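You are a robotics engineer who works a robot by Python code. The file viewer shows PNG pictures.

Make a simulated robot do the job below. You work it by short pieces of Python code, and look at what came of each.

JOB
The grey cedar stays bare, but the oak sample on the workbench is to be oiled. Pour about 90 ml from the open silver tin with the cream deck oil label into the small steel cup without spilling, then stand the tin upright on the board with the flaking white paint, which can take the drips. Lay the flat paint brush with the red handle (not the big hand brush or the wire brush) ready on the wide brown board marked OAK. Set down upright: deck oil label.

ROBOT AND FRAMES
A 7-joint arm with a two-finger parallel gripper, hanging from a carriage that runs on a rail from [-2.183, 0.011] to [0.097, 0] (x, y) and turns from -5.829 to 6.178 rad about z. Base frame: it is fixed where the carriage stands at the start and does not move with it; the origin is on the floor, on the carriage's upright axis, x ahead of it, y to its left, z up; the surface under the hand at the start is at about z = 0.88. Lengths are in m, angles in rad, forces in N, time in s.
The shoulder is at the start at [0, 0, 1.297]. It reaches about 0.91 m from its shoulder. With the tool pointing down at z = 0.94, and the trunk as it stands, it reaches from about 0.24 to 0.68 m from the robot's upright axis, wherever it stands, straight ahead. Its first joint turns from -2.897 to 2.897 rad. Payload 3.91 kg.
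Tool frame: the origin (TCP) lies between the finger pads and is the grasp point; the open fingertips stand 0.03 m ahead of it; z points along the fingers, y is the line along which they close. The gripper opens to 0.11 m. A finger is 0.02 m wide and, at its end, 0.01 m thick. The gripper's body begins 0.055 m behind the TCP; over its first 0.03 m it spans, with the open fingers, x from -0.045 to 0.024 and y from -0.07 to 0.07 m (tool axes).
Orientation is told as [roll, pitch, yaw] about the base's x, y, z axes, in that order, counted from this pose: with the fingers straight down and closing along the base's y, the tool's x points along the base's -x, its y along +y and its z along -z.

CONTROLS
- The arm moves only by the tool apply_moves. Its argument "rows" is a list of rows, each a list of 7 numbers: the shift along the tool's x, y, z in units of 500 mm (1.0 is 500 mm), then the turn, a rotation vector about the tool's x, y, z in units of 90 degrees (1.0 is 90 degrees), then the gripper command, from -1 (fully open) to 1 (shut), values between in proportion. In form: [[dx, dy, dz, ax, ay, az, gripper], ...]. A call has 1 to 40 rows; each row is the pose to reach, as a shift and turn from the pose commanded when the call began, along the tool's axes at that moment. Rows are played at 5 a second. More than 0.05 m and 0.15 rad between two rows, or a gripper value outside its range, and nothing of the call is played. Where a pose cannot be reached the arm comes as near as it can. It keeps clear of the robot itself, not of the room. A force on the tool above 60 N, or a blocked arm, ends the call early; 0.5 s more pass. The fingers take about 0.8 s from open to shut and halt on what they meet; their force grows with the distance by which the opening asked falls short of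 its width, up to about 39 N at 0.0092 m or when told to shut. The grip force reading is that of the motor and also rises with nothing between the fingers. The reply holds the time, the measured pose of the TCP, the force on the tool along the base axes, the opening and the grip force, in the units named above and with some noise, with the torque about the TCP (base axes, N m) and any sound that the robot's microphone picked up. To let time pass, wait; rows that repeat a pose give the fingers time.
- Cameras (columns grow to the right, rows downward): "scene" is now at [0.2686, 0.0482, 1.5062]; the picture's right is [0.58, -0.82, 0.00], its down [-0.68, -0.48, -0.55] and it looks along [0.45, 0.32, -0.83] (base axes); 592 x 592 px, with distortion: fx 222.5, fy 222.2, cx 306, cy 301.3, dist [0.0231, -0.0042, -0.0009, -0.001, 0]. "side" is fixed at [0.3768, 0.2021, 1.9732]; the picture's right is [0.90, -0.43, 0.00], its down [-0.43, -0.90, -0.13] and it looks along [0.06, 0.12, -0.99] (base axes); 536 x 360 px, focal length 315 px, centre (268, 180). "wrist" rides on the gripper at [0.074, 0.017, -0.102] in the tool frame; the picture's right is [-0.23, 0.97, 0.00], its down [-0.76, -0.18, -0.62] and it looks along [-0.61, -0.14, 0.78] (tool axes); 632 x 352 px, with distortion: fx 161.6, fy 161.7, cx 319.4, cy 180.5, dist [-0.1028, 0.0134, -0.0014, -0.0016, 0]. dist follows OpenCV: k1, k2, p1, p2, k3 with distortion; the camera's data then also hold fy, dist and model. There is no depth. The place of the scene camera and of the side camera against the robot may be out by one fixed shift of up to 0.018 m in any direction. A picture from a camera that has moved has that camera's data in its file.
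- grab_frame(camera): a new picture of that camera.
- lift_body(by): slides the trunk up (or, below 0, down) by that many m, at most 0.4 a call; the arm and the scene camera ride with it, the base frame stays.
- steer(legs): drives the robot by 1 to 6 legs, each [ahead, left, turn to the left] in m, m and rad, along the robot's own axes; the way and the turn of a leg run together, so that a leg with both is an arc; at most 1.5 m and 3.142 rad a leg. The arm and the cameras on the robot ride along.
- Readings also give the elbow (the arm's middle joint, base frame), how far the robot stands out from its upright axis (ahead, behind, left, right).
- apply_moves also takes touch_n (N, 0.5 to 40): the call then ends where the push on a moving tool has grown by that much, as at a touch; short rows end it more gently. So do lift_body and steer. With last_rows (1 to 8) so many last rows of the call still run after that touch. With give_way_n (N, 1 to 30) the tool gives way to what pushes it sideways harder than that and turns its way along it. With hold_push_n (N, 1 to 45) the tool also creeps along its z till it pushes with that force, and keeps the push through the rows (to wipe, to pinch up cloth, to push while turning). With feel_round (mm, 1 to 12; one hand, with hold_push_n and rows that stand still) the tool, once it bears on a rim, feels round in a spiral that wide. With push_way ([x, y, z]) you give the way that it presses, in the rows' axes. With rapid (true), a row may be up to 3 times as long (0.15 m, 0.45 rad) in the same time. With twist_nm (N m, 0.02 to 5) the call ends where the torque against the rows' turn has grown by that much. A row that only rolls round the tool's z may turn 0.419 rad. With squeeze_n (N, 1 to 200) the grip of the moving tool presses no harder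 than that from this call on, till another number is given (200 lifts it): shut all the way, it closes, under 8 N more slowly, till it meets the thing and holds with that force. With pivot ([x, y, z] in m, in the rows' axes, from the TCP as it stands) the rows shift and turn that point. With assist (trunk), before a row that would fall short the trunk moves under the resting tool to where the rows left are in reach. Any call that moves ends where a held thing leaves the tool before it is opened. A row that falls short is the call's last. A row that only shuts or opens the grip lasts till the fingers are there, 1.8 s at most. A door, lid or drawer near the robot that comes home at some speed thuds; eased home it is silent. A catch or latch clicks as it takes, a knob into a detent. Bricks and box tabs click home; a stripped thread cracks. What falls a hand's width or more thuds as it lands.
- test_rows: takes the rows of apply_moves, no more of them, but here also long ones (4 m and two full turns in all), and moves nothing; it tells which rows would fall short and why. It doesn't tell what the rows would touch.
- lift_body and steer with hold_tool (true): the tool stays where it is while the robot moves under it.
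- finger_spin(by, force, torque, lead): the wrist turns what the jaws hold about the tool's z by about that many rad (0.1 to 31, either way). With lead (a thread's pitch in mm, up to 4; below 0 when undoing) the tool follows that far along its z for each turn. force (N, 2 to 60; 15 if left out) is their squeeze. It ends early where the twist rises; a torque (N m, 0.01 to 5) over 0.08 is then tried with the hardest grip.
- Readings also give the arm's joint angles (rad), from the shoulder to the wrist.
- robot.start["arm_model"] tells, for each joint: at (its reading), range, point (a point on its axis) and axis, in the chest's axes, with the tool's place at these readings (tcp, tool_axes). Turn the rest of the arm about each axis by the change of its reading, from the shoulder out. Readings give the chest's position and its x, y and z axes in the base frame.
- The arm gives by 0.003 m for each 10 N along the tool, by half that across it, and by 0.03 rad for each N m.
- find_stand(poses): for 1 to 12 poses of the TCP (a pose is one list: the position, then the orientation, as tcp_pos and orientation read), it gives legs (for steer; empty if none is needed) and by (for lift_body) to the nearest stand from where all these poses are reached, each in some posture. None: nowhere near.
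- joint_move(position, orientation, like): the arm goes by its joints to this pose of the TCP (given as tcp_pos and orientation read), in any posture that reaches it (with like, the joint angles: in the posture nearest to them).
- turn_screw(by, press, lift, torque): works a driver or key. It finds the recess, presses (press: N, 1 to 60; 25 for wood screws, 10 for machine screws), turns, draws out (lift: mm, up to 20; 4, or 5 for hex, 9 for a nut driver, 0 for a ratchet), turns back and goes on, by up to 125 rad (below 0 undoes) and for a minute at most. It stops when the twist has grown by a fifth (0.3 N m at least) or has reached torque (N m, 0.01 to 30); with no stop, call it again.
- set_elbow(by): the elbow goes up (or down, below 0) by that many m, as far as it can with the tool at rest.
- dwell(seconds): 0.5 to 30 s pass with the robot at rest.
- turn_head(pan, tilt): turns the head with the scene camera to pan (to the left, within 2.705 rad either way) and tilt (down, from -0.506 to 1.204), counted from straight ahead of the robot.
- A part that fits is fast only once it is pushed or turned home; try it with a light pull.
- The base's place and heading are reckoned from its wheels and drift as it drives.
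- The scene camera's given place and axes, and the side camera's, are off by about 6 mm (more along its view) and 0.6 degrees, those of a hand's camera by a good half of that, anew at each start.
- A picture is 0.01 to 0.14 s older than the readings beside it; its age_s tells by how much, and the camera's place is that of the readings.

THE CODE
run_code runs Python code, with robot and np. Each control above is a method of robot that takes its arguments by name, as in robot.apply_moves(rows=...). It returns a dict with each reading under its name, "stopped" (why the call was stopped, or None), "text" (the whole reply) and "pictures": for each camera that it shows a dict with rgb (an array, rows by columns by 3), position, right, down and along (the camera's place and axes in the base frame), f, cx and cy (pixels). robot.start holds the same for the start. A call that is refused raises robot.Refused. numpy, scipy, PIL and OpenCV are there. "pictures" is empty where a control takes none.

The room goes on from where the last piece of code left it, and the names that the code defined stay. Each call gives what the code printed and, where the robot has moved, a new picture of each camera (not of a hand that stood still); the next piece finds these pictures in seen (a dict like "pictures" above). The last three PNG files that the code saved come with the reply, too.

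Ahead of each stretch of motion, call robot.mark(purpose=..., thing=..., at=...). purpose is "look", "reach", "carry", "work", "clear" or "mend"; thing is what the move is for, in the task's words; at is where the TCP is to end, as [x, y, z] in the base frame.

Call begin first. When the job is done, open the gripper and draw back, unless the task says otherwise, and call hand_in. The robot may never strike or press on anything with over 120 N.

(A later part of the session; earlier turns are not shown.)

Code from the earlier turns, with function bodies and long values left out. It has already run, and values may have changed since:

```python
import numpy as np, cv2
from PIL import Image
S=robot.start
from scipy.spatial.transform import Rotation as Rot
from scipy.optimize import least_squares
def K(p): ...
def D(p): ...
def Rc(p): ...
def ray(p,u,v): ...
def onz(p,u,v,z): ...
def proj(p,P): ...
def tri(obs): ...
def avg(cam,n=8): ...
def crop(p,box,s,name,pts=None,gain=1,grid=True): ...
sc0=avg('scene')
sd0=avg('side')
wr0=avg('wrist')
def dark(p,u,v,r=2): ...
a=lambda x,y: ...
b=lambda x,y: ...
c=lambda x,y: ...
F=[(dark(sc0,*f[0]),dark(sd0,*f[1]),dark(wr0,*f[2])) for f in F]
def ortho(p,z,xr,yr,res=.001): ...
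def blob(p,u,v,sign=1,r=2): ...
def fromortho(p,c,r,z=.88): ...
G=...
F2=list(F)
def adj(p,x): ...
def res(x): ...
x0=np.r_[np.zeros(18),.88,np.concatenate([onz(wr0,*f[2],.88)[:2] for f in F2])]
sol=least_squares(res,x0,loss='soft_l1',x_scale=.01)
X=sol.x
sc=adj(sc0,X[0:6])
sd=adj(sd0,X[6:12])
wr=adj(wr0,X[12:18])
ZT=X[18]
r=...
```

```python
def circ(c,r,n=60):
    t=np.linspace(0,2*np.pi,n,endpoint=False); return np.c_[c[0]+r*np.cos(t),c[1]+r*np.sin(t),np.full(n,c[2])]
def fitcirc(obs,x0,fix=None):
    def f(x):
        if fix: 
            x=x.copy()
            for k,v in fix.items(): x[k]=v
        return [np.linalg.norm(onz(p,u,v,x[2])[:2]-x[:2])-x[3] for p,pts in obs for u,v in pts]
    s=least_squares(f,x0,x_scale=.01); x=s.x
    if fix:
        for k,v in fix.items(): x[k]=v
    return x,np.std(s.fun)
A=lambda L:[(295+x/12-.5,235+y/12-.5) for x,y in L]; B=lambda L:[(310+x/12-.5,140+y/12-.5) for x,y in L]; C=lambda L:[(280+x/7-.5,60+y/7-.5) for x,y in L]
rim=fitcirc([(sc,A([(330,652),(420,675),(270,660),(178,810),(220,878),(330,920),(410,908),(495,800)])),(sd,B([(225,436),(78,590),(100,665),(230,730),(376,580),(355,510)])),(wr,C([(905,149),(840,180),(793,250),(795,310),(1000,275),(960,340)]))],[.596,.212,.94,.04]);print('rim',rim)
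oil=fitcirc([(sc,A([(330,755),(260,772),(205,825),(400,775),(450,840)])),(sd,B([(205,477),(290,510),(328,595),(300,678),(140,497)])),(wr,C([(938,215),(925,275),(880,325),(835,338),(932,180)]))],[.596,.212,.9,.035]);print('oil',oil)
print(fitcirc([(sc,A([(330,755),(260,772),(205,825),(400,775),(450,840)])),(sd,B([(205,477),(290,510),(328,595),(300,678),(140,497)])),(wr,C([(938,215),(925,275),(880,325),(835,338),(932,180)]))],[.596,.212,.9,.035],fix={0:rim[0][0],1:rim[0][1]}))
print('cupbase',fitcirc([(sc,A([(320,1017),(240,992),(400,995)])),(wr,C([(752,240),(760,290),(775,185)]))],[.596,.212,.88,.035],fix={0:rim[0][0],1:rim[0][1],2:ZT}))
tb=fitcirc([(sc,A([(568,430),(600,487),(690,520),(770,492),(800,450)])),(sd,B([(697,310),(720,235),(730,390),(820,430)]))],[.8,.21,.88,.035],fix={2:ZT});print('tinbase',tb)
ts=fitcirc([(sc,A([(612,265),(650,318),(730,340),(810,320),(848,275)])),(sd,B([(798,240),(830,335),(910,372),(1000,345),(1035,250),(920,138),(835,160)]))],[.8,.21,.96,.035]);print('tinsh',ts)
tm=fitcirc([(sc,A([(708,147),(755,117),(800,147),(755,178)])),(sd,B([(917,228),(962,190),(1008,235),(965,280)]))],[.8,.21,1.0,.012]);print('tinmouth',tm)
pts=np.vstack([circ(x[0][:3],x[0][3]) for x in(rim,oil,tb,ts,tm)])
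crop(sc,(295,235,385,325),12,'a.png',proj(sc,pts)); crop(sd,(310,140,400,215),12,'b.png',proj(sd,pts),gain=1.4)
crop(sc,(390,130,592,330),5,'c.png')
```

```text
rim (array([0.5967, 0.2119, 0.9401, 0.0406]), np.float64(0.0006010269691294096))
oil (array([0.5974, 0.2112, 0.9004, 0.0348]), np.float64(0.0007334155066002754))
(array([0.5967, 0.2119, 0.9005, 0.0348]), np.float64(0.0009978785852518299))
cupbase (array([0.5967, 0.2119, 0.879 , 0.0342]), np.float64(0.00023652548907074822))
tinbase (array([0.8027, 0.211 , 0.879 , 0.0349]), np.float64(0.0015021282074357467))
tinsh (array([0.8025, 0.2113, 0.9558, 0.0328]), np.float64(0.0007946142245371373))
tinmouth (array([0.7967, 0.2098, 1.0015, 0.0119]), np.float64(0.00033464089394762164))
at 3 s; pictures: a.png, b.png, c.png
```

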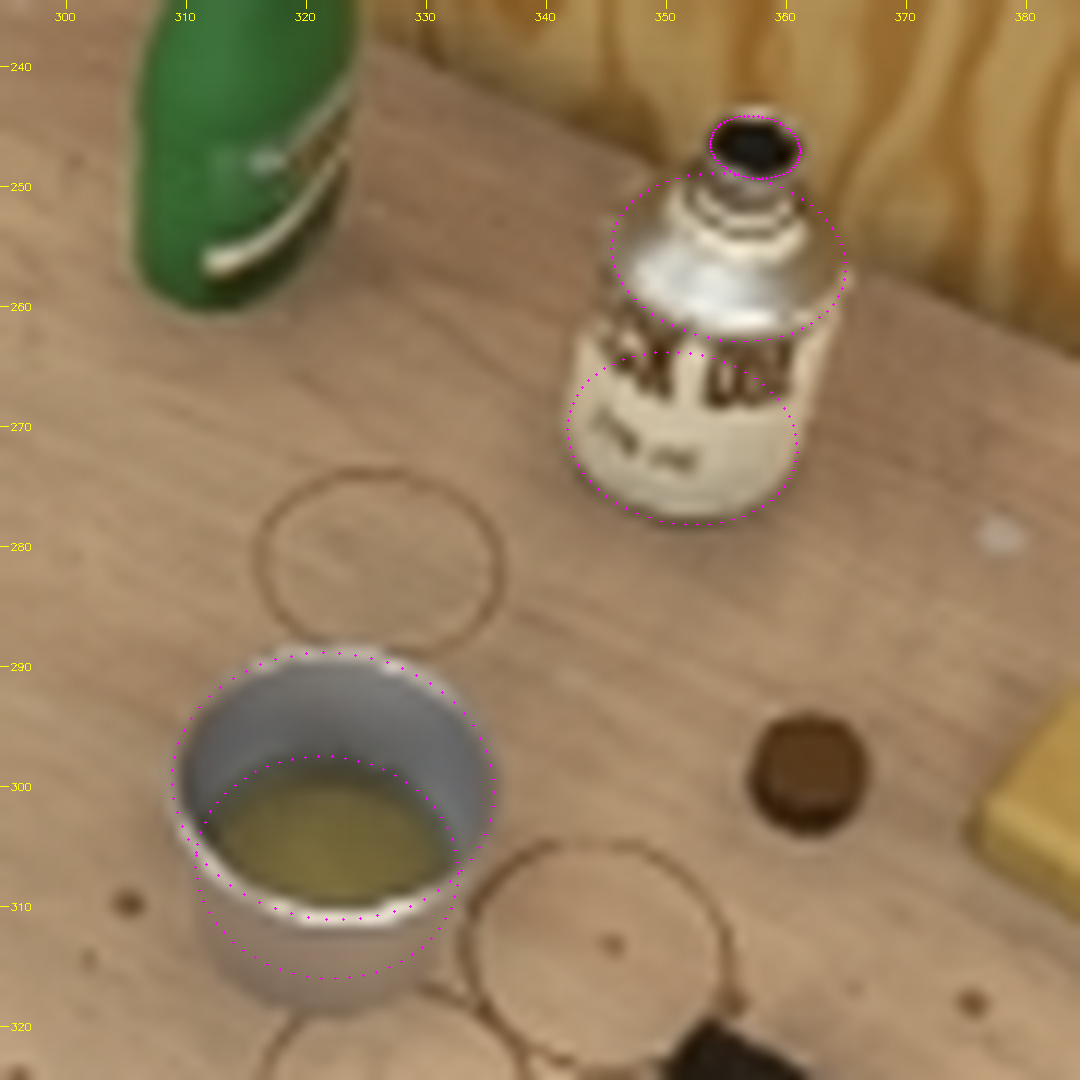

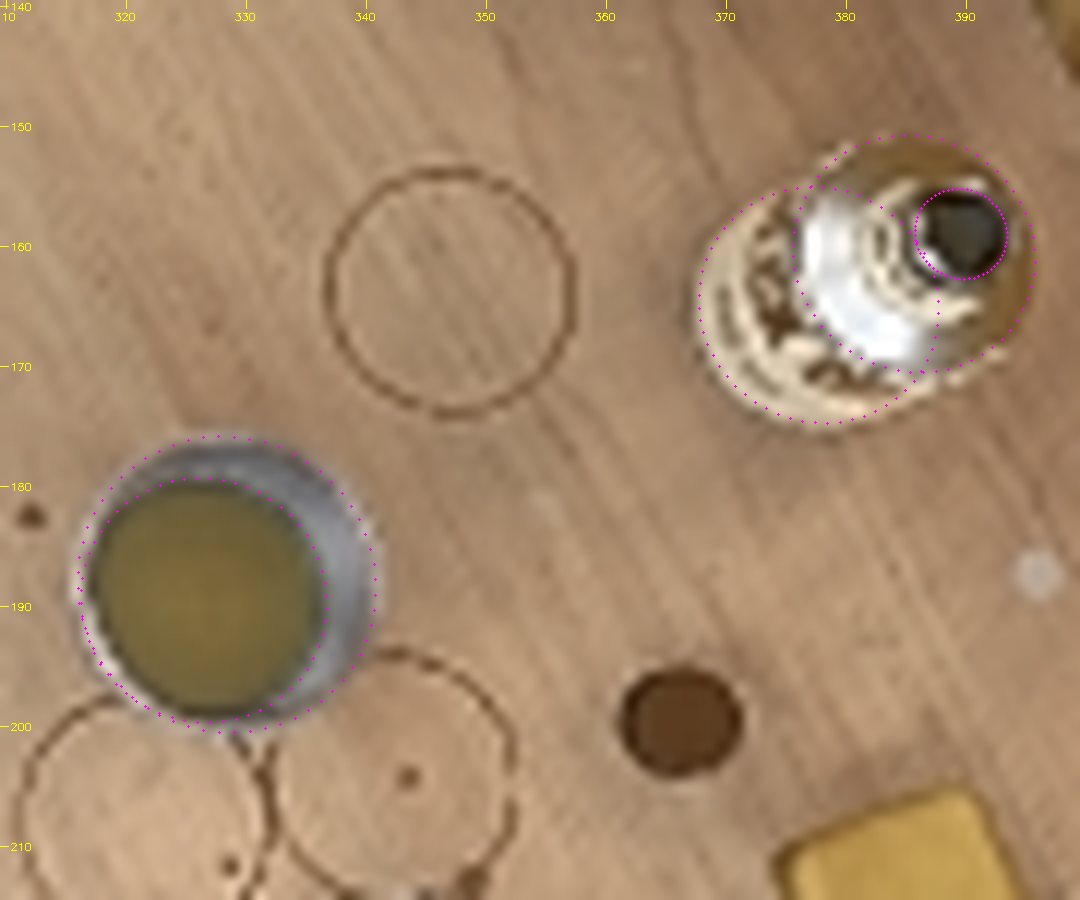

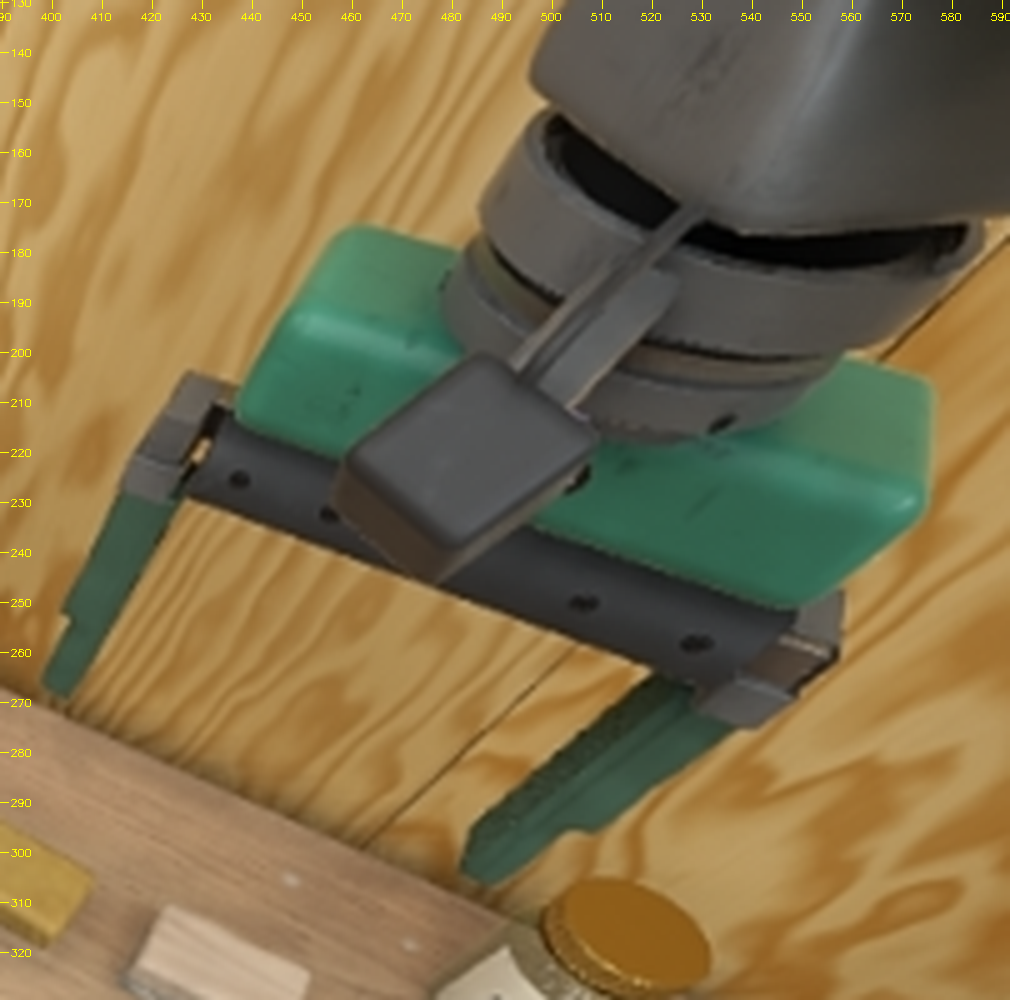

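```python
AM=S['arm_model']; q0=np.array(AM['at']); QR=np.array(AM['range'])
R0=np.diag([-1.,1,-1])
def Rori(o): return Rot.from_euler('xyz',o).as_matrix()@R0
def oriR(R): return Rot.from_matrix(R@R0.T).as_euler('xyz')
def rv(a,t): a=np.array(a,float); return Rot.from_rotvec(a/np.linalg.norm(a)*t).as_matrix()
rad=np.radians
def fk(q,chest):
    R=np.eye(3);t=np.zeros(3);P=[];Ax=[]
    for i in range(7):
        p=R@np.array(AM['point'][i])+t; a=R@np.array(AM['axis'][i]); P.append(p+chest);Ax.append(a)
        Q=rv(a,q[i]-q0[i]); R=Q@R; t=Q@(t-p)+p
    return R@np.array(AM['tcp'])+t+chest,R@np.array(AM['tool_axes']).T,np.array(P),np.array(Ax)
def ik(q,p,R,chest,n=40):
    q=q.copy()
    for i in range(n):
        pp,RR,P,Ax=fk(q,chest); e=np.r_[p-pp,.3*Rot.from_matrix(R@RR.T).as_rotvec()]
        if np.linalg.norm(e)<1e-4: break
        J=np.vstack([np.cross(Ax,pp-P).T,.3*Ax.T]); q=np.clip(q+J.T@np.linalg.solve(J@J.T+1e-4*np.eye(6),e),QR[:,0],QR[:,1])
    return q,np.linalg.norm(e)
def Rside(yaw,al): # camera on top, fingers along yaw, pitched down by al
    z=np.array([np.cos(al)*np.cos(yaw),np.cos(al)*np.sin(yaw),-np.sin(al)]); x=np.array([np.sin(al)*np.cos(yaw),np.sin(al)*np.sin(yaw),np.cos(al)])
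    return np.c_[x,np.cross(z,x),z]
def mkrows(poses,p0,Ra):
    return [[*map(float,Ra.T@(p-p0)/.5),*map(float,Rot.from_matrix(Ra.T@R).as_rotvec()/(np.pi/2)),float(g)] for p,R,g in poses]
TIN=np.array([.800,.211,ZT]); CUP=np.array([.5967,.2119,.940])
AL=rad(32); YG=rad(15)
pg=TIN+[0,0,.045]; Rg=Rside(YG,AL)
print(robot.find_stand(poses=[[*map(float,pg),*map(float,oriR(Rg))]])['text'])
p0=np.array(S['tcp_pos']); Rs=Rori(S['orientation'])
def approach(n=24):
    pre=pg-.10*Rg[:,2]+[0,0,.01]; L=[]
    for i in range(1,n+1):
        s=i/n; L.append((p0+(pre-p0)*s,Rside(np.pi+(YG-np.pi)*s,np.pi/2)if 0 else rv([-np.sin(YG),np.cos(YG),0],-(np.pi/2-AL)*s)@Rside(np.pi+(YG-np.pi)*s,np.pi/2),-1))
    return L+[(pg,Rg,-1)]
for chest in([.09,0,1.297],[0,0,1.13],[.09,0,1.2]):
    chest=np.array(chest); q=q0.copy(); print(chest)
    for i,(p,R,g) in enumerate(approach()):
        q,e=ik(q,p,R,chest)
        if i%6==0: print(q,round(e,4),fk(q,chest)[2][3])
print(robot.test_rows(rows=mkrows(approach(),p0,Rs))['text'])
```

```text
legs: [[0.0941, -0.0005, 0.0]]
by: -0.2
[0.09  0.    1.297]
[ 0.9567  1.8863 -1.3643  1.8446 -1.2361  1.6419 -2.084 ] 0.0 [ 0.3134 -0.2532  1.4147]
[ 0.8941  1.844  -1.528   1.9422 -1.5152  1.3051 -1.2207] 0.0 [ 0.3333 -0.2432  1.3945]
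[ 0.7924  1.6928 -1.6703  1.9646 -1.9667  1.1165 -0.2791] 0.0 [ 0.3647 -0.2255  1.3366]
[ 0.7026  1.34   -1.6858  1.8724 -2.5276  1.0949  0.5168] 0.0 [ 0.3775 -0.1946  1.2115]
[ 0.3132  1.2386 -1.8645  1.1681 -2.8623  0.628   1.4716] 0.0216 [ 0.4175 -0.0683  1.1708]
[0.   0.   1.13]
[ 0.623   2.0916 -1.3529  1.0916 -1.1892  1.938  -2.4176] 0.0 [ 0.2686 -0.1479  1.314 ]
[ 0.6654  2.0289 -1.4305  1.3395 -1.2844  1.5349 -1.5591] 0.0 [ 0.272  -0.1663  1.292 ]
[ 0.6406  1.9617 -1.5633  1.4978 -1.5099  1.1601 -0.6526] 0.0 [ 0.2859 -0.1664  1.2658]
[ 0.554   1.8292 -1.6909  1.5439 -1.9388  0.8985  0.3556] 0.0 [ 0.3129 -0.1498  1.2165]
[ 0.1965  1.4677 -1.6973  0.9191 -2.3393  0.5865  0.934 ] 0.0001 [ 0.3537 -0.0325  1.0887]
[0.09 0.   1.2 ]
[ 0.9276  2.0096 -1.2427  1.6759 -1.1095  1.7846 -2.1434] 0.0 [ 0.3084 -0.2322  1.362 ]
[ 0.9048  2.0022 -1.4023  1.8354 -1.3062  1.3862 -1.3106] 0.0 [ 0.317  -0.2291  1.3544]
[ 0.8114  1.9519 -1.5949  1.9301 -1.6707  1.0713 -0.3457] 0.0 [ 0.3447 -0.2138  1.3314]
[ 0.6876  1.7043 -1.6997  1.9195 -2.2473  1.0188  0.6384] 0.0 [ 0.3864 -0.1954  1.2426]
[ 0.4025  1.2751 -1.663   1.3623 -2.7635  0.7931  1.1885] 0.0 [ 0.4167 -0.0985  1.0931]
every row is in reach
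at 3 s; pictures: scene, wrist, side
```

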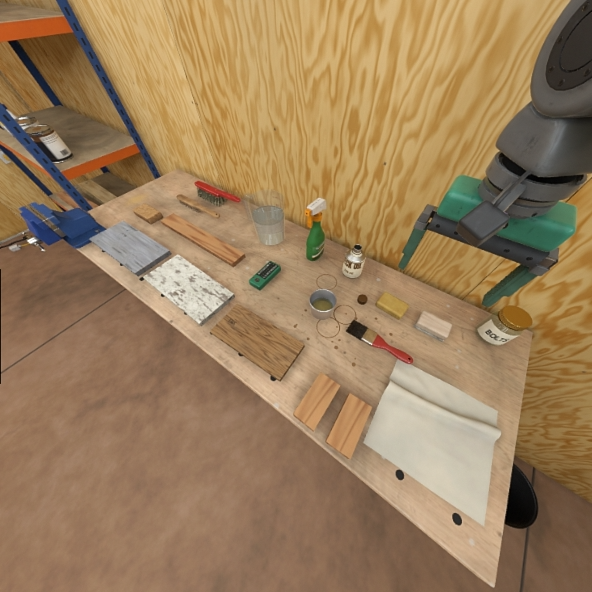

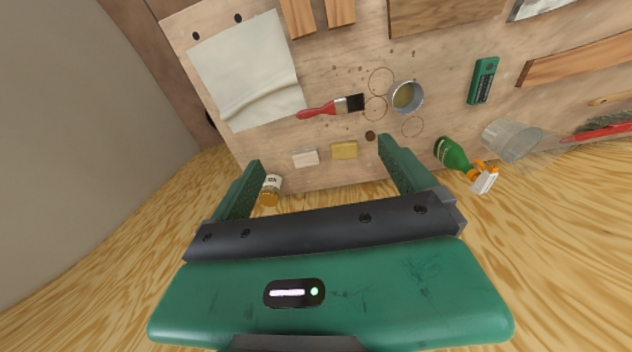

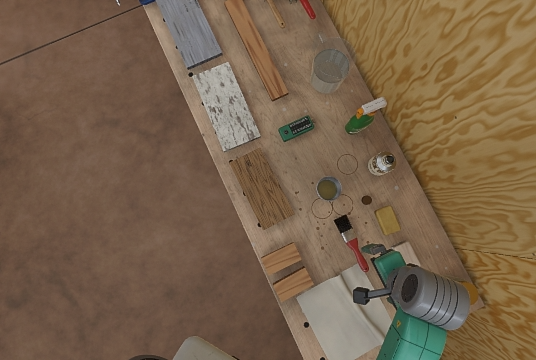

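```python
AL=rad(33); Rg=Rside(YG,AL); HG=.045; pg=TIN+[0,0,HG]
PROF=np.array([[0,.034],[.079,.034],[.102,.0145],[.120,.013]])
def voxels(PROF,wall=.001):
    g=np.arange(-.035,.0351,.001); zz=np.arange(.0015,PROF[-1,0],.001)
    Xv,Yv,Zv=np.meshgrid(g,g,zz,indexing='ij'); m=np.hypot(Xv,Yv)<np.interp(Zv,PROF[:,0],PROF[:,1])-wall
    return Xv[m],Zv[m]
Xv,Zv=voxels(PROF)
def held(th): 
    h=(Zv-PROF[-1,0])*np.cos(th)-(Xv-(PROF[-1,1]-.001))*np.sin(th); return np.clip(.5-h/.001,0,1).sum()*1e-3
print([(t,round(held(rad(t)))) for t in (0,30,40,50,55,60,65,70,75,80,85,90,95,100,105,110,120)])
def pourpose(th,yaw,daz,back=.013,clr=.010):
    d=np.array([np.cos(daz),np.sin(daz),0]); T=rv(np.cross([0,0,1],d),th); R=T@Rside(yaw,AL)
    hh=np.linspace(0,PROF[-1,0],121); rr=np.interp(hh,PROF[:,0],PROF[:,1])
    u=(hh-hh[-1])*np.sin(th)+(rr-rr[-1])*np.cos(th)-back; w=(hh-hh[-1])*np.cos(th)-(rr-rr[-1])*np.sin(th)
    du=np.clip(-.0415-u,0,None); m=du<clr
    H=max(.02,np.max(-w[m]+np.sqrt(clr**2-du[m]**2)))
    lip=CUP-back*d+[0,0,H]
    return lip-T@(np.array([0,0,PROF[-1,0]-HG])+PROF[-1,1]*d),R,lip
def wcam(p,R):
    w=S['pictures']['wrist']; q=dict(w); Rr=R@Rs.T
    q['position']=p+Rr@(w['position']-np.array(S['tcp_pos']))
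    for k in('right','down','along'): q[k]=Rr@w[k]
    return q
def segd(a,b,c,d):
    s=np.linspace(0,1,40)[:,None]; return np.min(np.linalg.norm((a+(b-a)*s)[:,None]-(c+(d-c)*s)[None],axis=2))
chest=np.array([0,0,1.297-.17]); p0=np.array(S['tcp_pos'])-[0,0,.17]; q=q0.copy()
for p,R,g in approach(): q,e=ik(q,p,R,chest)
qg=q; print('grasp',q,e,fk(q,chest)[2][3])
for yaw,daz in((55,120),(45,105),(60,135),(-5,-65),(-15,-85)):
    print(yaw,daz); q=qg.copy()
    p1,R1,_=pourpose(rad(30),rad(yaw),rad(daz))
    for s in np.linspace(0,1,10): q,e=ik(q,pg+[0,0,.08]+(p1-pg-[0,0,.08])*s,Rot.from_rotvec(s*Rot.from_matrix(R1@Rg.T).as_rotvec()).as_matrix()@Rg,chest)
    for th in range(30,111,10):
        p,R,lip=pourpose(rad(th),rad(yaw),rad(daz)); q,e=ik(q,p,R,chest); P=fk(q,chest)[2]; w=wcam(p,R)
        cs=sc['position']-[0,0,.17]
        if th in(30,70,90,110): print(' ',th,np.round(q,2),round(e,3),np.round(p,3),'wr',np.round(P[5],2),'cam',np.round(w['position']-CUP,3),np.round(proj(w,CUP-[0,0,.02])[0]),'occl',round(min(segd(cs,CUP,P[3],P[5]),segd(cs,CUP,P[5],p-.06*R[:,2])),3))
```

```text
[(0, 316), (30, 313), (40, 311), (50, 301), (55, 292), (60, 280), (65, 262), (70, 234), (75, 197), (80, 158), (85, 119), (90, 81), (95, 47), (100, 20), (105, 7), (110, 2), (120, 0)]
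grasp [ 0.1952  1.4033 -1.5422  0.9104 -2.3748  0.6538  0.8084] 4.451445335082516e-05 [ 0.3514 -0.0313  1.0688]
55 120
  30 [ 0.71  1.68 -1.67  1.77 -2.03  0.73  0.12] 0.0 [0.628 0.158 0.993] wr [0.5  0.07 1.13] cam [-0.013 -0.045  0.172] [251. 166.] occl 0.074
  70 [ 0.58  1.78 -1.88  1.83 -2.57  1.04  0.19] 0.0 [0.641 0.136 0.97 ] wr [0.47 0.13 1.08] cam [-0.034 -0.008  0.102] [176. 109.] occl 0.023
  90 [ 0.48  1.83 -2.    1.85 -2.74  1.24  0.15] 0.0 [0.641 0.136 0.977] wr [0.45 0.15 1.05] cam [-0.044  0.008  0.071] [157.  77.] occl 0.023
  110 [ 0.36  1.89 -2.13  1.85 -2.86  1.43  0.06] 0.0 [0.636 0.143 0.998] wr [0.44 0.18 1.03] cam [-0.051  0.02   0.05 ] [134.  45.] occl 0.015
45 105
  30 [ 0.7   1.69 -1.65  1.84 -2.15  0.92  0.38] 0.0 [0.613 0.152 0.993] wr [0.47 0.1  1.13] cam [-0.02  -0.042  0.173] [254. 160.] occl 0.051
  70 [ 0.49  1.85 -1.91  1.83 -2.39  1.26  0.3 ] 0.0 [0.619 0.127 0.97 ] wr [0.46 0.16 1.09] cam [-0.032  0.001  0.105] [182. 100.] occl 0.002
  90 [ 0.35  1.9  -2.05  1.81 -2.46  1.45  0.22] 0.0 [0.619 0.127 0.977] wr [0.45 0.2  1.06] cam [-0.037  0.02   0.074] [164.  69.] occl 0.005
  110 [ 0.21  1.95 -2.19  1.77 -2.51  1.63  0.09] 0.0 [0.617 0.136 0.998] wr [0.44 0.23 1.04] cam [-0.041  0.034  0.053] [141.  37.] occl 0.004
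60 135
  30 [ 0.71  1.68 -1.71  1.72 -1.98  0.55 -0.01] 0.0 [0.64  0.168 0.993] wr [0.51 0.06 1.11] cam [-0.008 -0.047  0.168] [247. 179.] occl 0.08
  70 [ 0.67  1.6  -1.8   1.8  -2.83  0.81  0.11] 0.0 [0.659 0.15  0.97 ] wr [0.48 0.1  1.05] cam [-0.037 -0.019  0.096] [166. 128.] occl 0.061
  90 [ 0.52  1.84 -2.11  1.84 -2.86  0.98  0.4 ] 0.086 [0.659 0.15  0.977] wr [0.46 0.11 1.02] cam [-0.048 -0.007  0.065] [145.  96.] occl 0.053
  110 [ 0.13  2.13 -2.57  1.86 -2.86  1.21  0.72] 0.082 [0.653 0.156 0.998] wr [0.44 0.15 1.01] cam [-0.057  0.001  0.044] [120.  62.] occl 0.032
-5 -65
  30 [ 0.41  1.38 -1.4   1.85 -2.44  1.39  1.72] 0.0 [0.571 0.268 0.993] wr [0.43 0.22 1.13] cam [-0.047 -0.011  0.158] [394. 131.] occl 0.033
  70 [ 0.5   1.08 -1.25  1.83 -2.24  1.05  1.8 ] 0.0 [0.56  0.292 0.97 ] wr [0.46 0.16 1.09] cam [-0.035 -0.038  0.077] [418.  32.] occl 0.016
  90 [ 0.54  0.95 -1.18  1.8  -2.06  0.89  1.78] 0.0 [0.56  0.292 0.977] wr [0.47 0.13 1.06] cam [-0.031 -0.047  0.044] [399. -11.] occl 0.012
  110 [ 0.56  0.84 -1.09  1.77 -1.82  0.77  1.73] 0.0 [0.563 0.284 0.998] wr [0.49 0.1  1.04] cam [-0.029 -0.051  0.025] [384. -62.] occl 0.007
-15 -85
  30 [ 0.32  1.35 -1.4   1.77 -2.62  1.49  1.88] 0.0 [0.591 0.273 0.993] wr [0.43 0.25 1.12] cam [-0.048 -0.002  0.154] [405. 141.] occl 0.047
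  70 [ 0.43  1.03 -1.29  1.84 -2.73  1.07  2.16] 0.0 [0.589 0.299 0.97 ] wr [0.44 0.2  1.06] cam [-0.046 -0.027  0.07 ] [440.  45.] occl 0.063
  90 [ 0.48  0.87 -1.22  1.85 -2.75  0.84  2.27] 0.0 [0.589 0.3   0.977] wr [0.44 0.17 1.04] cam [-0.046 -0.033  0.036] [421.  -2.] occl 0.054
  110 [ 0.5   0.73 -1.14  1.86 -2.73  0.62  2.36] 0.0 [0.59  0.291 0.998] wr [0.44 0.15 1.01] cam [-0.045 -0.035  0.017] [407. -58.] occl 0.043
at 3 s; pictures: none, as the robot has not moved
```

```python
def show(r):
    print({k:r.get(k) for k in('stopped','time','tcp_pos','orientation','contact_force','mean force','torque','gripper_width','grip_force','joint angles','elbow','chest position') if r.get(k) is not None or k=='stopped'})
    for l in r['text'].split('\n'):
        if 'sound' in l or 'short' in l or 'heard' in l: print(l)
fl=lambda v:[float(x) for x in v]
robot.mark(purpose='reach',thing='silver tin with the deck oil label',at=fl(pg))
r=robot.lift_body(by=-.17); show(r); r1=r
sc1=avg('scene');sd1=avg('side');wr1=avg('wrist')
crop(sc1,(270,170,420,320),7,'a.png'); crop(wr1,(250,30,600,230),3,'b.png')
Image.fromarray(cv2.resize(ortho(adj(sc1,X[:6]),.895,(.3,.5),(.15,.5),.0004),None,fx=1,fy=1)).save('c.png')
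```

```text
{'stopped': None, 'time': 5.8, 'tcp_pos': [0.5445, -0.0047, 1.1017], 'orientation': [0.001, 0.001, 0.0], 'contact_force': [-0.1, 0.4, -0.5], 'torque': [0.0, -0.04, -0.08], 'gripper_width': 0.11, 'grip_force': 0.0, 'joint angles': [0.761, 1.876, -1.435, 1.457, -1.278, 1.733, -2.4], 'elbow': [0.2715, -0.2076, 1.2392], 'chest position': [0.001, 0.0003, 1.1284]}
at 6 s; pictures: scene, wrist, side, a.png, b.png, c.png
```

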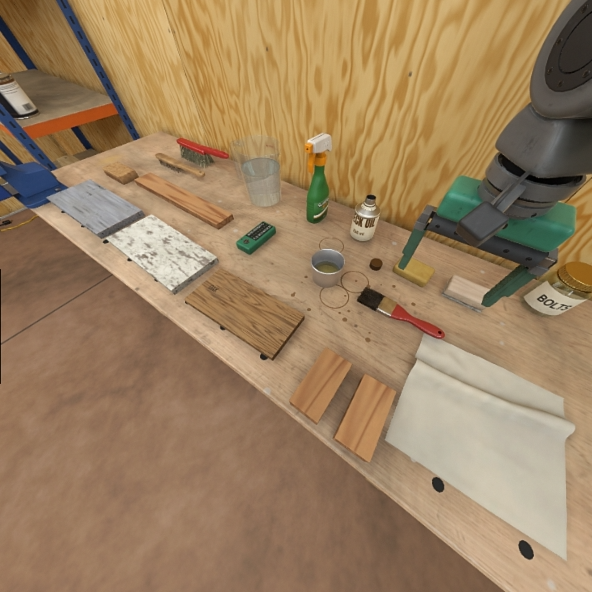

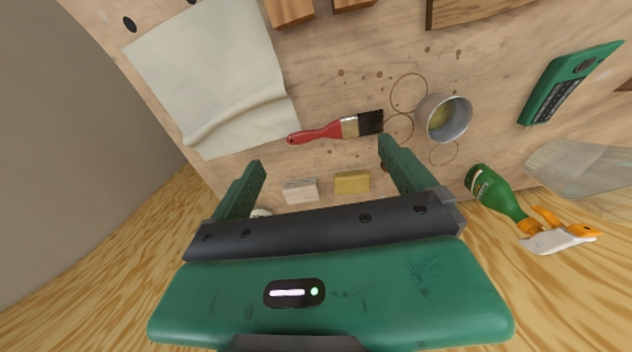

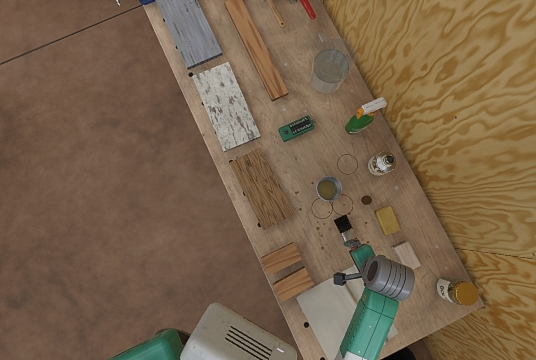

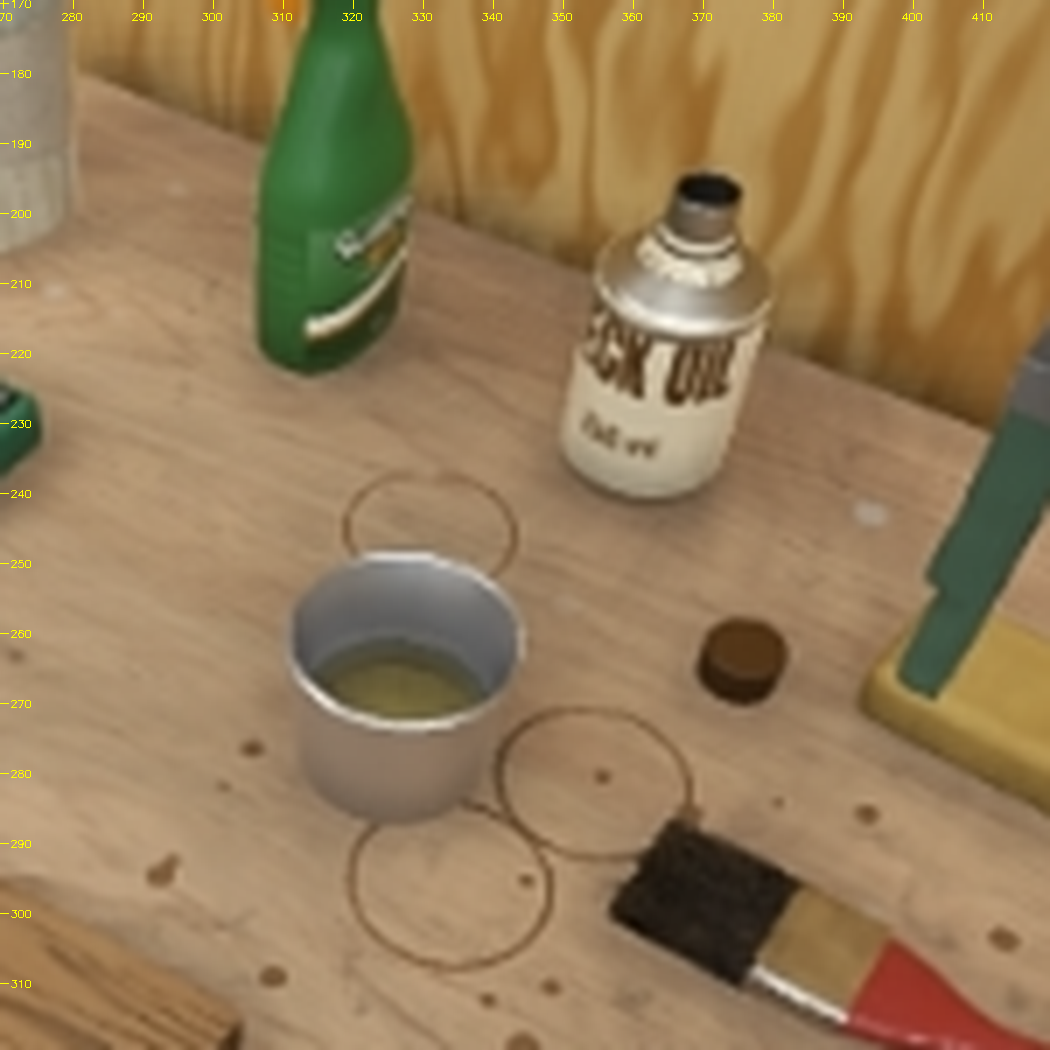

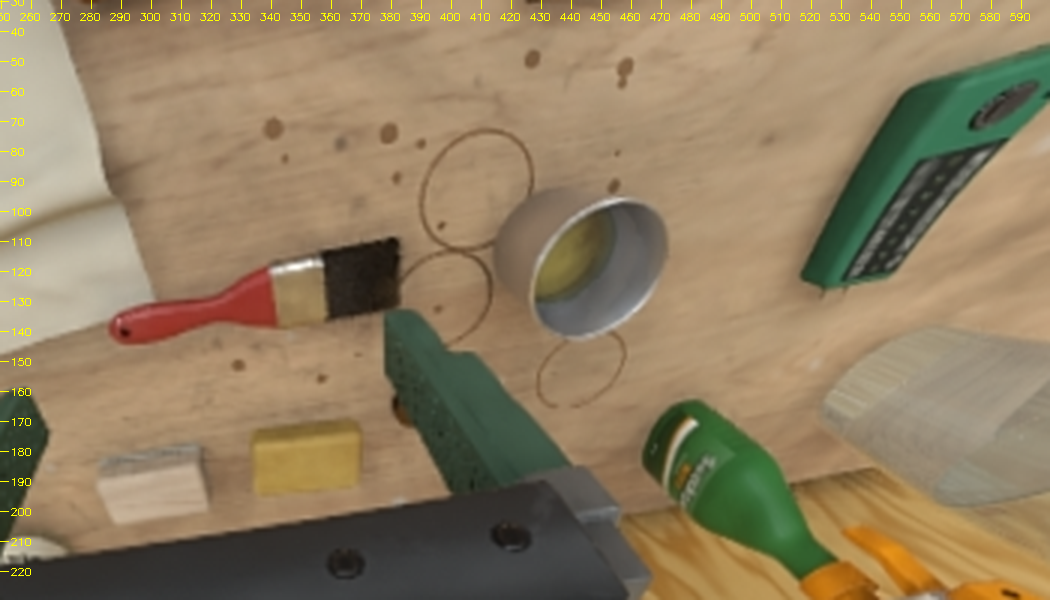

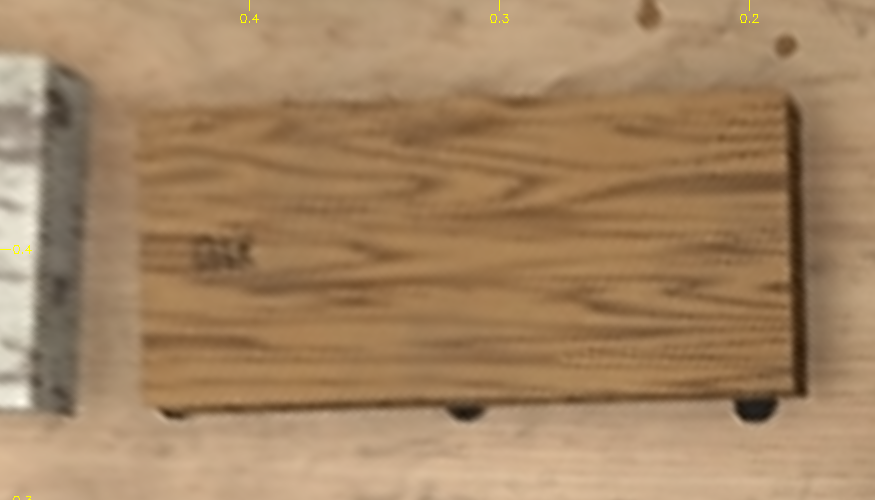

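```python
def adjc(p,x):
    M=Rc(p).T; return adj(p,np.r_[M@x[:3],M@x[3:6]])
PT=np.c_[X[19:].reshape(-1,2),np.full(len(F2),ZT)]
sg=[1]*9+[g[3] for g in G]
OBS=[]
for j,f in enumerate(F2):
    for i,p in enumerate((sc0,sd0,wr0)):
        if f[i] is not None: OBS.append((i,p,j,f[i]))
for j in (0,1,2,3,4,5,6,7,8,9,11,12,13,14,15,16):
    uv=proj(adj(sc1,X[:6]),PT[j])[0]; b_=blob(sc1,*uv,sg[j],r=11 if j in(14,15) else 2); OBS.append((0,sc1,j,b_)); print('s',j,np.round(b_-uv,1),end=' ')
for j in (0,2,3,4,5,6,7,8,13,14,15,16):
    uv=proj(adj(wr1,X[12:18]),PT[j])[0]
    if uv[1]<12: continue
    b_=blob(wr1,*uv,sg[j],r=11 if j in(14,15) else (4 if j in(4,5,13) else 3)); OBS.append((2,wr1,j,b_)); print('w',j,np.round(b_-uv,1),end=' ')
def bundle(x0):
    def res(x):
        r=[];cache={}
        for i,p,j,uv in OBS:
            if id(p) not in cache: cache[id(p)]=adjc(p,x[6*i:6*i+6])
            r+=list((proj(cache[id(p)],[x[19+2*j],x[20+2*j],x[18]])[0]-uv)/.3)
        return np.r_[r,x[0:3]/.01,x[3:6]/.008,x[6:9]/.01,x[9:12]/.008,x[12:15]/.003,x[15:18]/.005,(x[18]-.88)/.004]
    s=least_squares(res,x0,loss='soft_l1',x_scale=.01); print('\n',s.x[:18].reshape(3,6),s.x[18],np.std(s.fun)); return s.x
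Y=bundle(np.r_[np.zeros(18),X[18:]])
cs=lambda p:adjc(p,Y[:6]); cd=lambda p:adjc(p,Y[6:12]); cw=lambda p:adjc(p,Y[12:18])
print((Y[19:]-X[19:]).reshape(-1,2).mean(0))
A1=lambda L:[(270+x/7-.5,170+y/7-.5) for x,y in L]
print('mouth',tri([(cs(sc0),357.5,246.6),(cd(sd0),389.8,159.0),(cs(sc1),*A1([(709,191)])[0])]))
tb=fitcirc([(cs(sc0),A([(568,430),(600,487),(690,520),(770,492)])),(cd(sd0),B([(697,310),(720,235),(730,390),(820,430)])),(cs(sc1),A1([(563,450),(590,481),(650,497),(705,482)]))],[.8,.21,.88,.035],fix={2:Y[18]});print('tinbase',tb)
ts=fitcirc([(cs(sc0),A([(612,265),(650,318),(730,340),(810,320),(848,275)])),(cd(sd0),B([(798,240),(830,335),(910,372),(1000,345),(1035,250),(920,138),(835,160)])),(cs(sc1),A1([(595,275),(620,315),(690,338),(750,325),(773,295),(750,255),(615,242)]))],[.8,.21,.96,.035]);print('tinsh',ts)
rim=fitcirc([(cs(sc0),A([(330,652),(420,675),(270,660),(178,810),(220,878),(330,920),(410,908),(495,800)])),(cd(sd0),B([(225,436),(78,590),(100,665),(230,730),(376,580),(355,510)])),(cw(wr0),C([(905,149),(840,180),(793,250),(795,310),(1000,275),(960,340)])),(cs(sc1),A1([(405,555),(480,578),(523,640),(470,715),(410,725),(340,708),(292,650),(330,580)]))],[.596,.212,.94,.04]);print('rim',rim)
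crop(wr1,(405,82,485,152),14,'a.png',proj(cw(wr1),np.vstack([circ(rim[0][:3],rim[0][3]),circ([*rim[0][:2],.9005],.0348)])))
crop(sc1,(302,240,352,295),18,'b.png',proj(cs(sc1),np.vstack([circ(rim[0][:3],rim[0][3]),circ([*rim[0][:2],.9005],.0348)])))
crop(sc1,(340,188,390,246),18,'c.png',proj(cs(sc1),np.vstack([circ(tb[0][:3],tb[0][3]),circ(ts[0][:3],ts[0][3])])))
```

```text
s 0 [ 0.2 -0. ] s 1 [ 0.4 -0.1] s 2 [ 0.1 -0.1] s 3 [-0.5 -0.3] s 4 [ 0.2 -0.3] s 5 [ 0.2 -0.2] s 6 [ 0.3 -0.1] s 7 [ 0.2 -0.1] s 8 [1. 0.] s 9 [0.  0.2] s 11 [0.1 0.2] s 12 [0.3 0.1] s 13 [ 0.3 -0.2] s 14 [ 0.2 -0.5] s 15 [ 0.1 -0.7] s 16 [0.2 0. ] w 0 [-0.  -0.5] w 2 [-0.  -0.5] w 3 [ 0.3 -0.7] w 4 [ 0.3 -0.7] w 5 [ 0.2 -0.8] w 6 [ 0.1 -0.8] w 7 [ 0.3 -1. ] w 8 [0.  0.4] w 13 [ 0.4 -0.9] w 15 [-0.8 -1.4] w 16 [ 0.6 -0.9] 
 [[-0.0027  0.0166 -0.0045 -0.0009  0.0076  0.0023]
 [-0.0004  0.0063  0.0049 -0.0008 -0.0058  0.0023]
 [ 0.0009  0.0014 -0.0002  0.0037 -0.0023 -0.0082]] 0.8793250081614772 0.5833048355468111
[-0.0027  0.0013]
mouth (array([0.7942, 0.2116, 1.002 ]), [0.0006, 0.0004, 0.0004])
tinbase (array([0.7998, 0.2136, 0.8793, 0.0337]), np.float64(0.0022276137394705835))
tinsh (array([0.7967, 0.2129, 0.962 , 0.0336]), np.float64(0.0012597300603049263))
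rim (array([0.5944, 0.2129, 0.9396, 0.0404]), np.float64(0.0009680838232160506))
at 6 s; pictures: a.png, b.png, c.png
```

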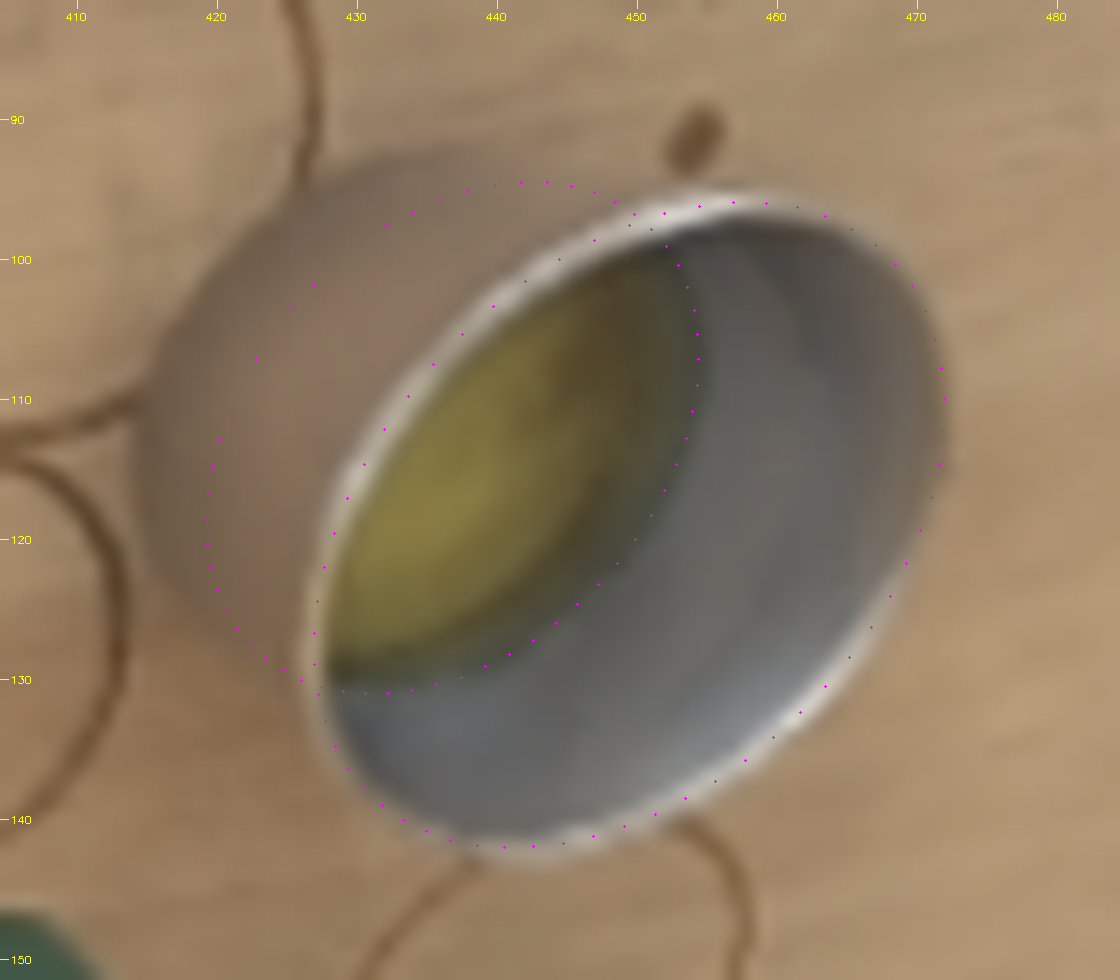

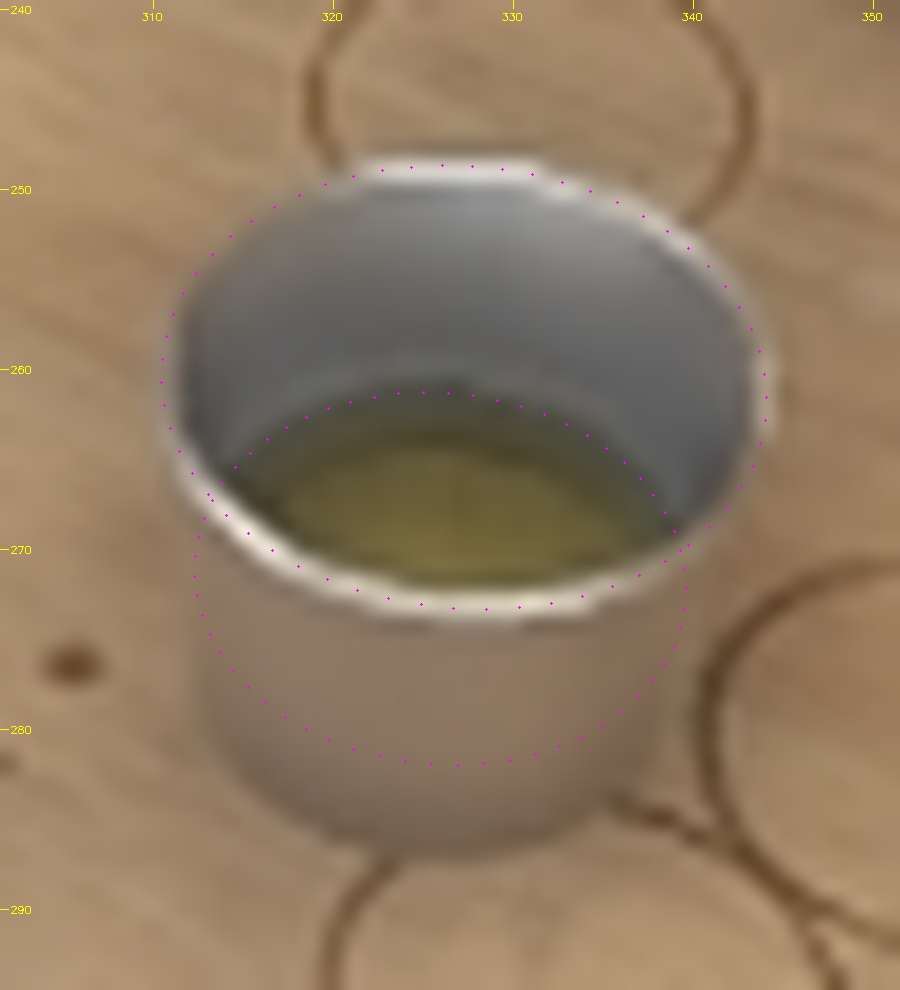

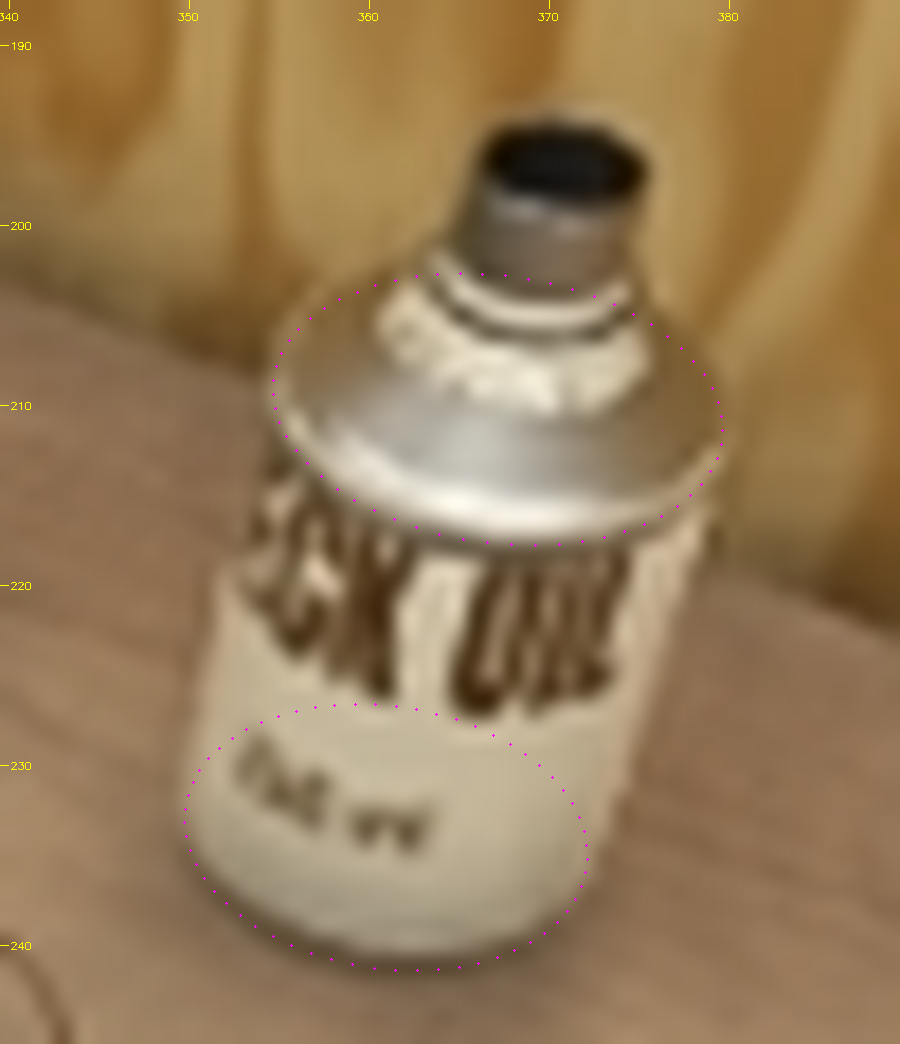

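```python
ZT=Y[18]; TIN=np.array([.796,.2125,ZT]); CUP=np.array([.5944,.2129,.9396]); pg=TIN+[0,0,HG]
CMD=[np.array(r1['tcp_pos']),Rori(r1['orientation'])]
def box(x,y,z,n=7): return np.array(np.meshgrid(np.linspace(*x,n),np.linspace(*y,n),np.linspace(*z,n))).reshape(3,-1).T
def handpts(w=.11):
    return np.vstack([box((-.045,.024),(-.07,.07),(-.13,-.055),9),box((-.01,.01),(w/2,w/2+.014),(-.055,.03)),box((-.01,.01),(-w/2-.014,-w/2),(-.055,.03)),box((.058,.095),(0,.037),(-.125,-.09),4),box((-.05,.05),(-.05,.05),(-.25,-.13))])
def clear(poses,w=.11):
    H=handpts(w); zc=9;zt=9
    for p,R,g in poses:
        P=p+H@R.T; zt=min(zt,P[:,2].min()-ZT)
        zc=min(zc,np.hypot(np.clip(np.linalg.norm(P[:,:2]-CUP[:2],axis=1)-.042,0,None),np.clip(P[:,2]-CUP[2],0,None)).min())
    return dict(table=round(zt,3),cup=round(zc,3))
def steps(poses):
    L=[(CMD[0],CMD[1])]+[(p,R) for p,R,g in poses]
    return round(max(np.linalg.norm(b[0]-a[0]) for a,b in zip(L,L[1:])),3),round(max(Rot.from_matrix(b[1]@a[1].T).magnitude() for a,b in zip(L,L[1:])),3)
def test(poses): return robot.test_rows(rows=mkrows(poses,*CMD))['text']
def go(poses,quiet=False,**kw):
    global last
    r=robot.apply_moves(rows=mkrows(poses,*CMD),**kw); last=r
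    if r['stopped'] is None: CMD[:]=[poses[-1][0].copy(),poses[-1][1].copy()]
    else: CMD[:]=[np.array(r['tcp_pos']),Rori(r['orientation'])]
    if not quiet:
        show(r); print('err',np.array(r['tcp_pos'])-poses[-1][0],Rot.from_matrix(Rori(r['orientation'])@poses[-1][1].T).as_rotvec())
    return r
def ease(n,a=.2,b=.2):
    t=(np.arange(n)+.5)/n; v=np.minimum(1,np.minimum(t/max(a,1e-6),(1-t)/max(b,1e-6))); return np.cumsum(v)/v.sum()
def bez(P,s):
    P=[np.array(p,float) for p in P]
    while len(P)>1: P=[a+(b-a)*s for a,b in zip(P,P[1:])]
    return P[0]
def slerp(Ra,Rb,s): return Rot.from_rotvec(s*Rot.from_matrix(Rb@Ra.T).as_rotvec()).as_matrix()@Ra
pre=pg-.09*Rg[:,2]+[0,0,.008]
P=[(bez([CMD[0],pre-.10*Rg[:,2]+[0,0,.03],pre],s),rv([-np.sin(YG),np.cos(YG),0],-(np.pi/2-AL)*s)@Rside(np.pi+(YG-np.pi)*s,np.pi/2),-1) for s in ease(25,.15,.15)]
t=test(P+[(pg,Rg,-1)]); print(clear(P),clear([(pg,Rg,-1)]),steps(P),t)
if t=='every row is in reach' and clear(P)['cup']>.02:
    robot.mark(purpose='reach',thing='silver tin with the deck oil label',at=fl(pg))
    r=go(P); wr2=avg('wrist'); crop(wr2,(180,20,460,240),4,'a.png',proj(cw(wr2),np.vstack([circ(TIN,.034),circ(TIN+[0,0,.083],.034),circ(TIN+[0,0,.121],.013)])))
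```

```text
{'table': np.float64(0.077), 'cup': np.float64(0.027)} {'table': np.float64(0.02), 'cup': np.float64(0.021)} (np.float64(0.018), 0.143) every row is in reach
{'stopped': None, 'time': 11.1, 'tcp_pos': [0.7219, 0.1938, 0.9789], 'orientation': [0.001, 0.999, -2.879], 'contact_force': [0.5, 0.1, -0.1], 'torque': [-0.01, 0.02, 0.02], 'gripper_width': 0.11, 'grip_force': 0.1, 'joint angles': [0.445, 1.454, -1.532, 1.436, -2.478, 0.906, 1.002], 'elbow': [0.3347, -0.1182, 1.0887], 'chest position': [0.001, 0.0003, 1.1283]}
err [-0.0012  0.0008 -0.0024] [ 0.0006 -0.0042 -0.    ]
at 11 s; pictures: scene, wrist, side, a.png
```

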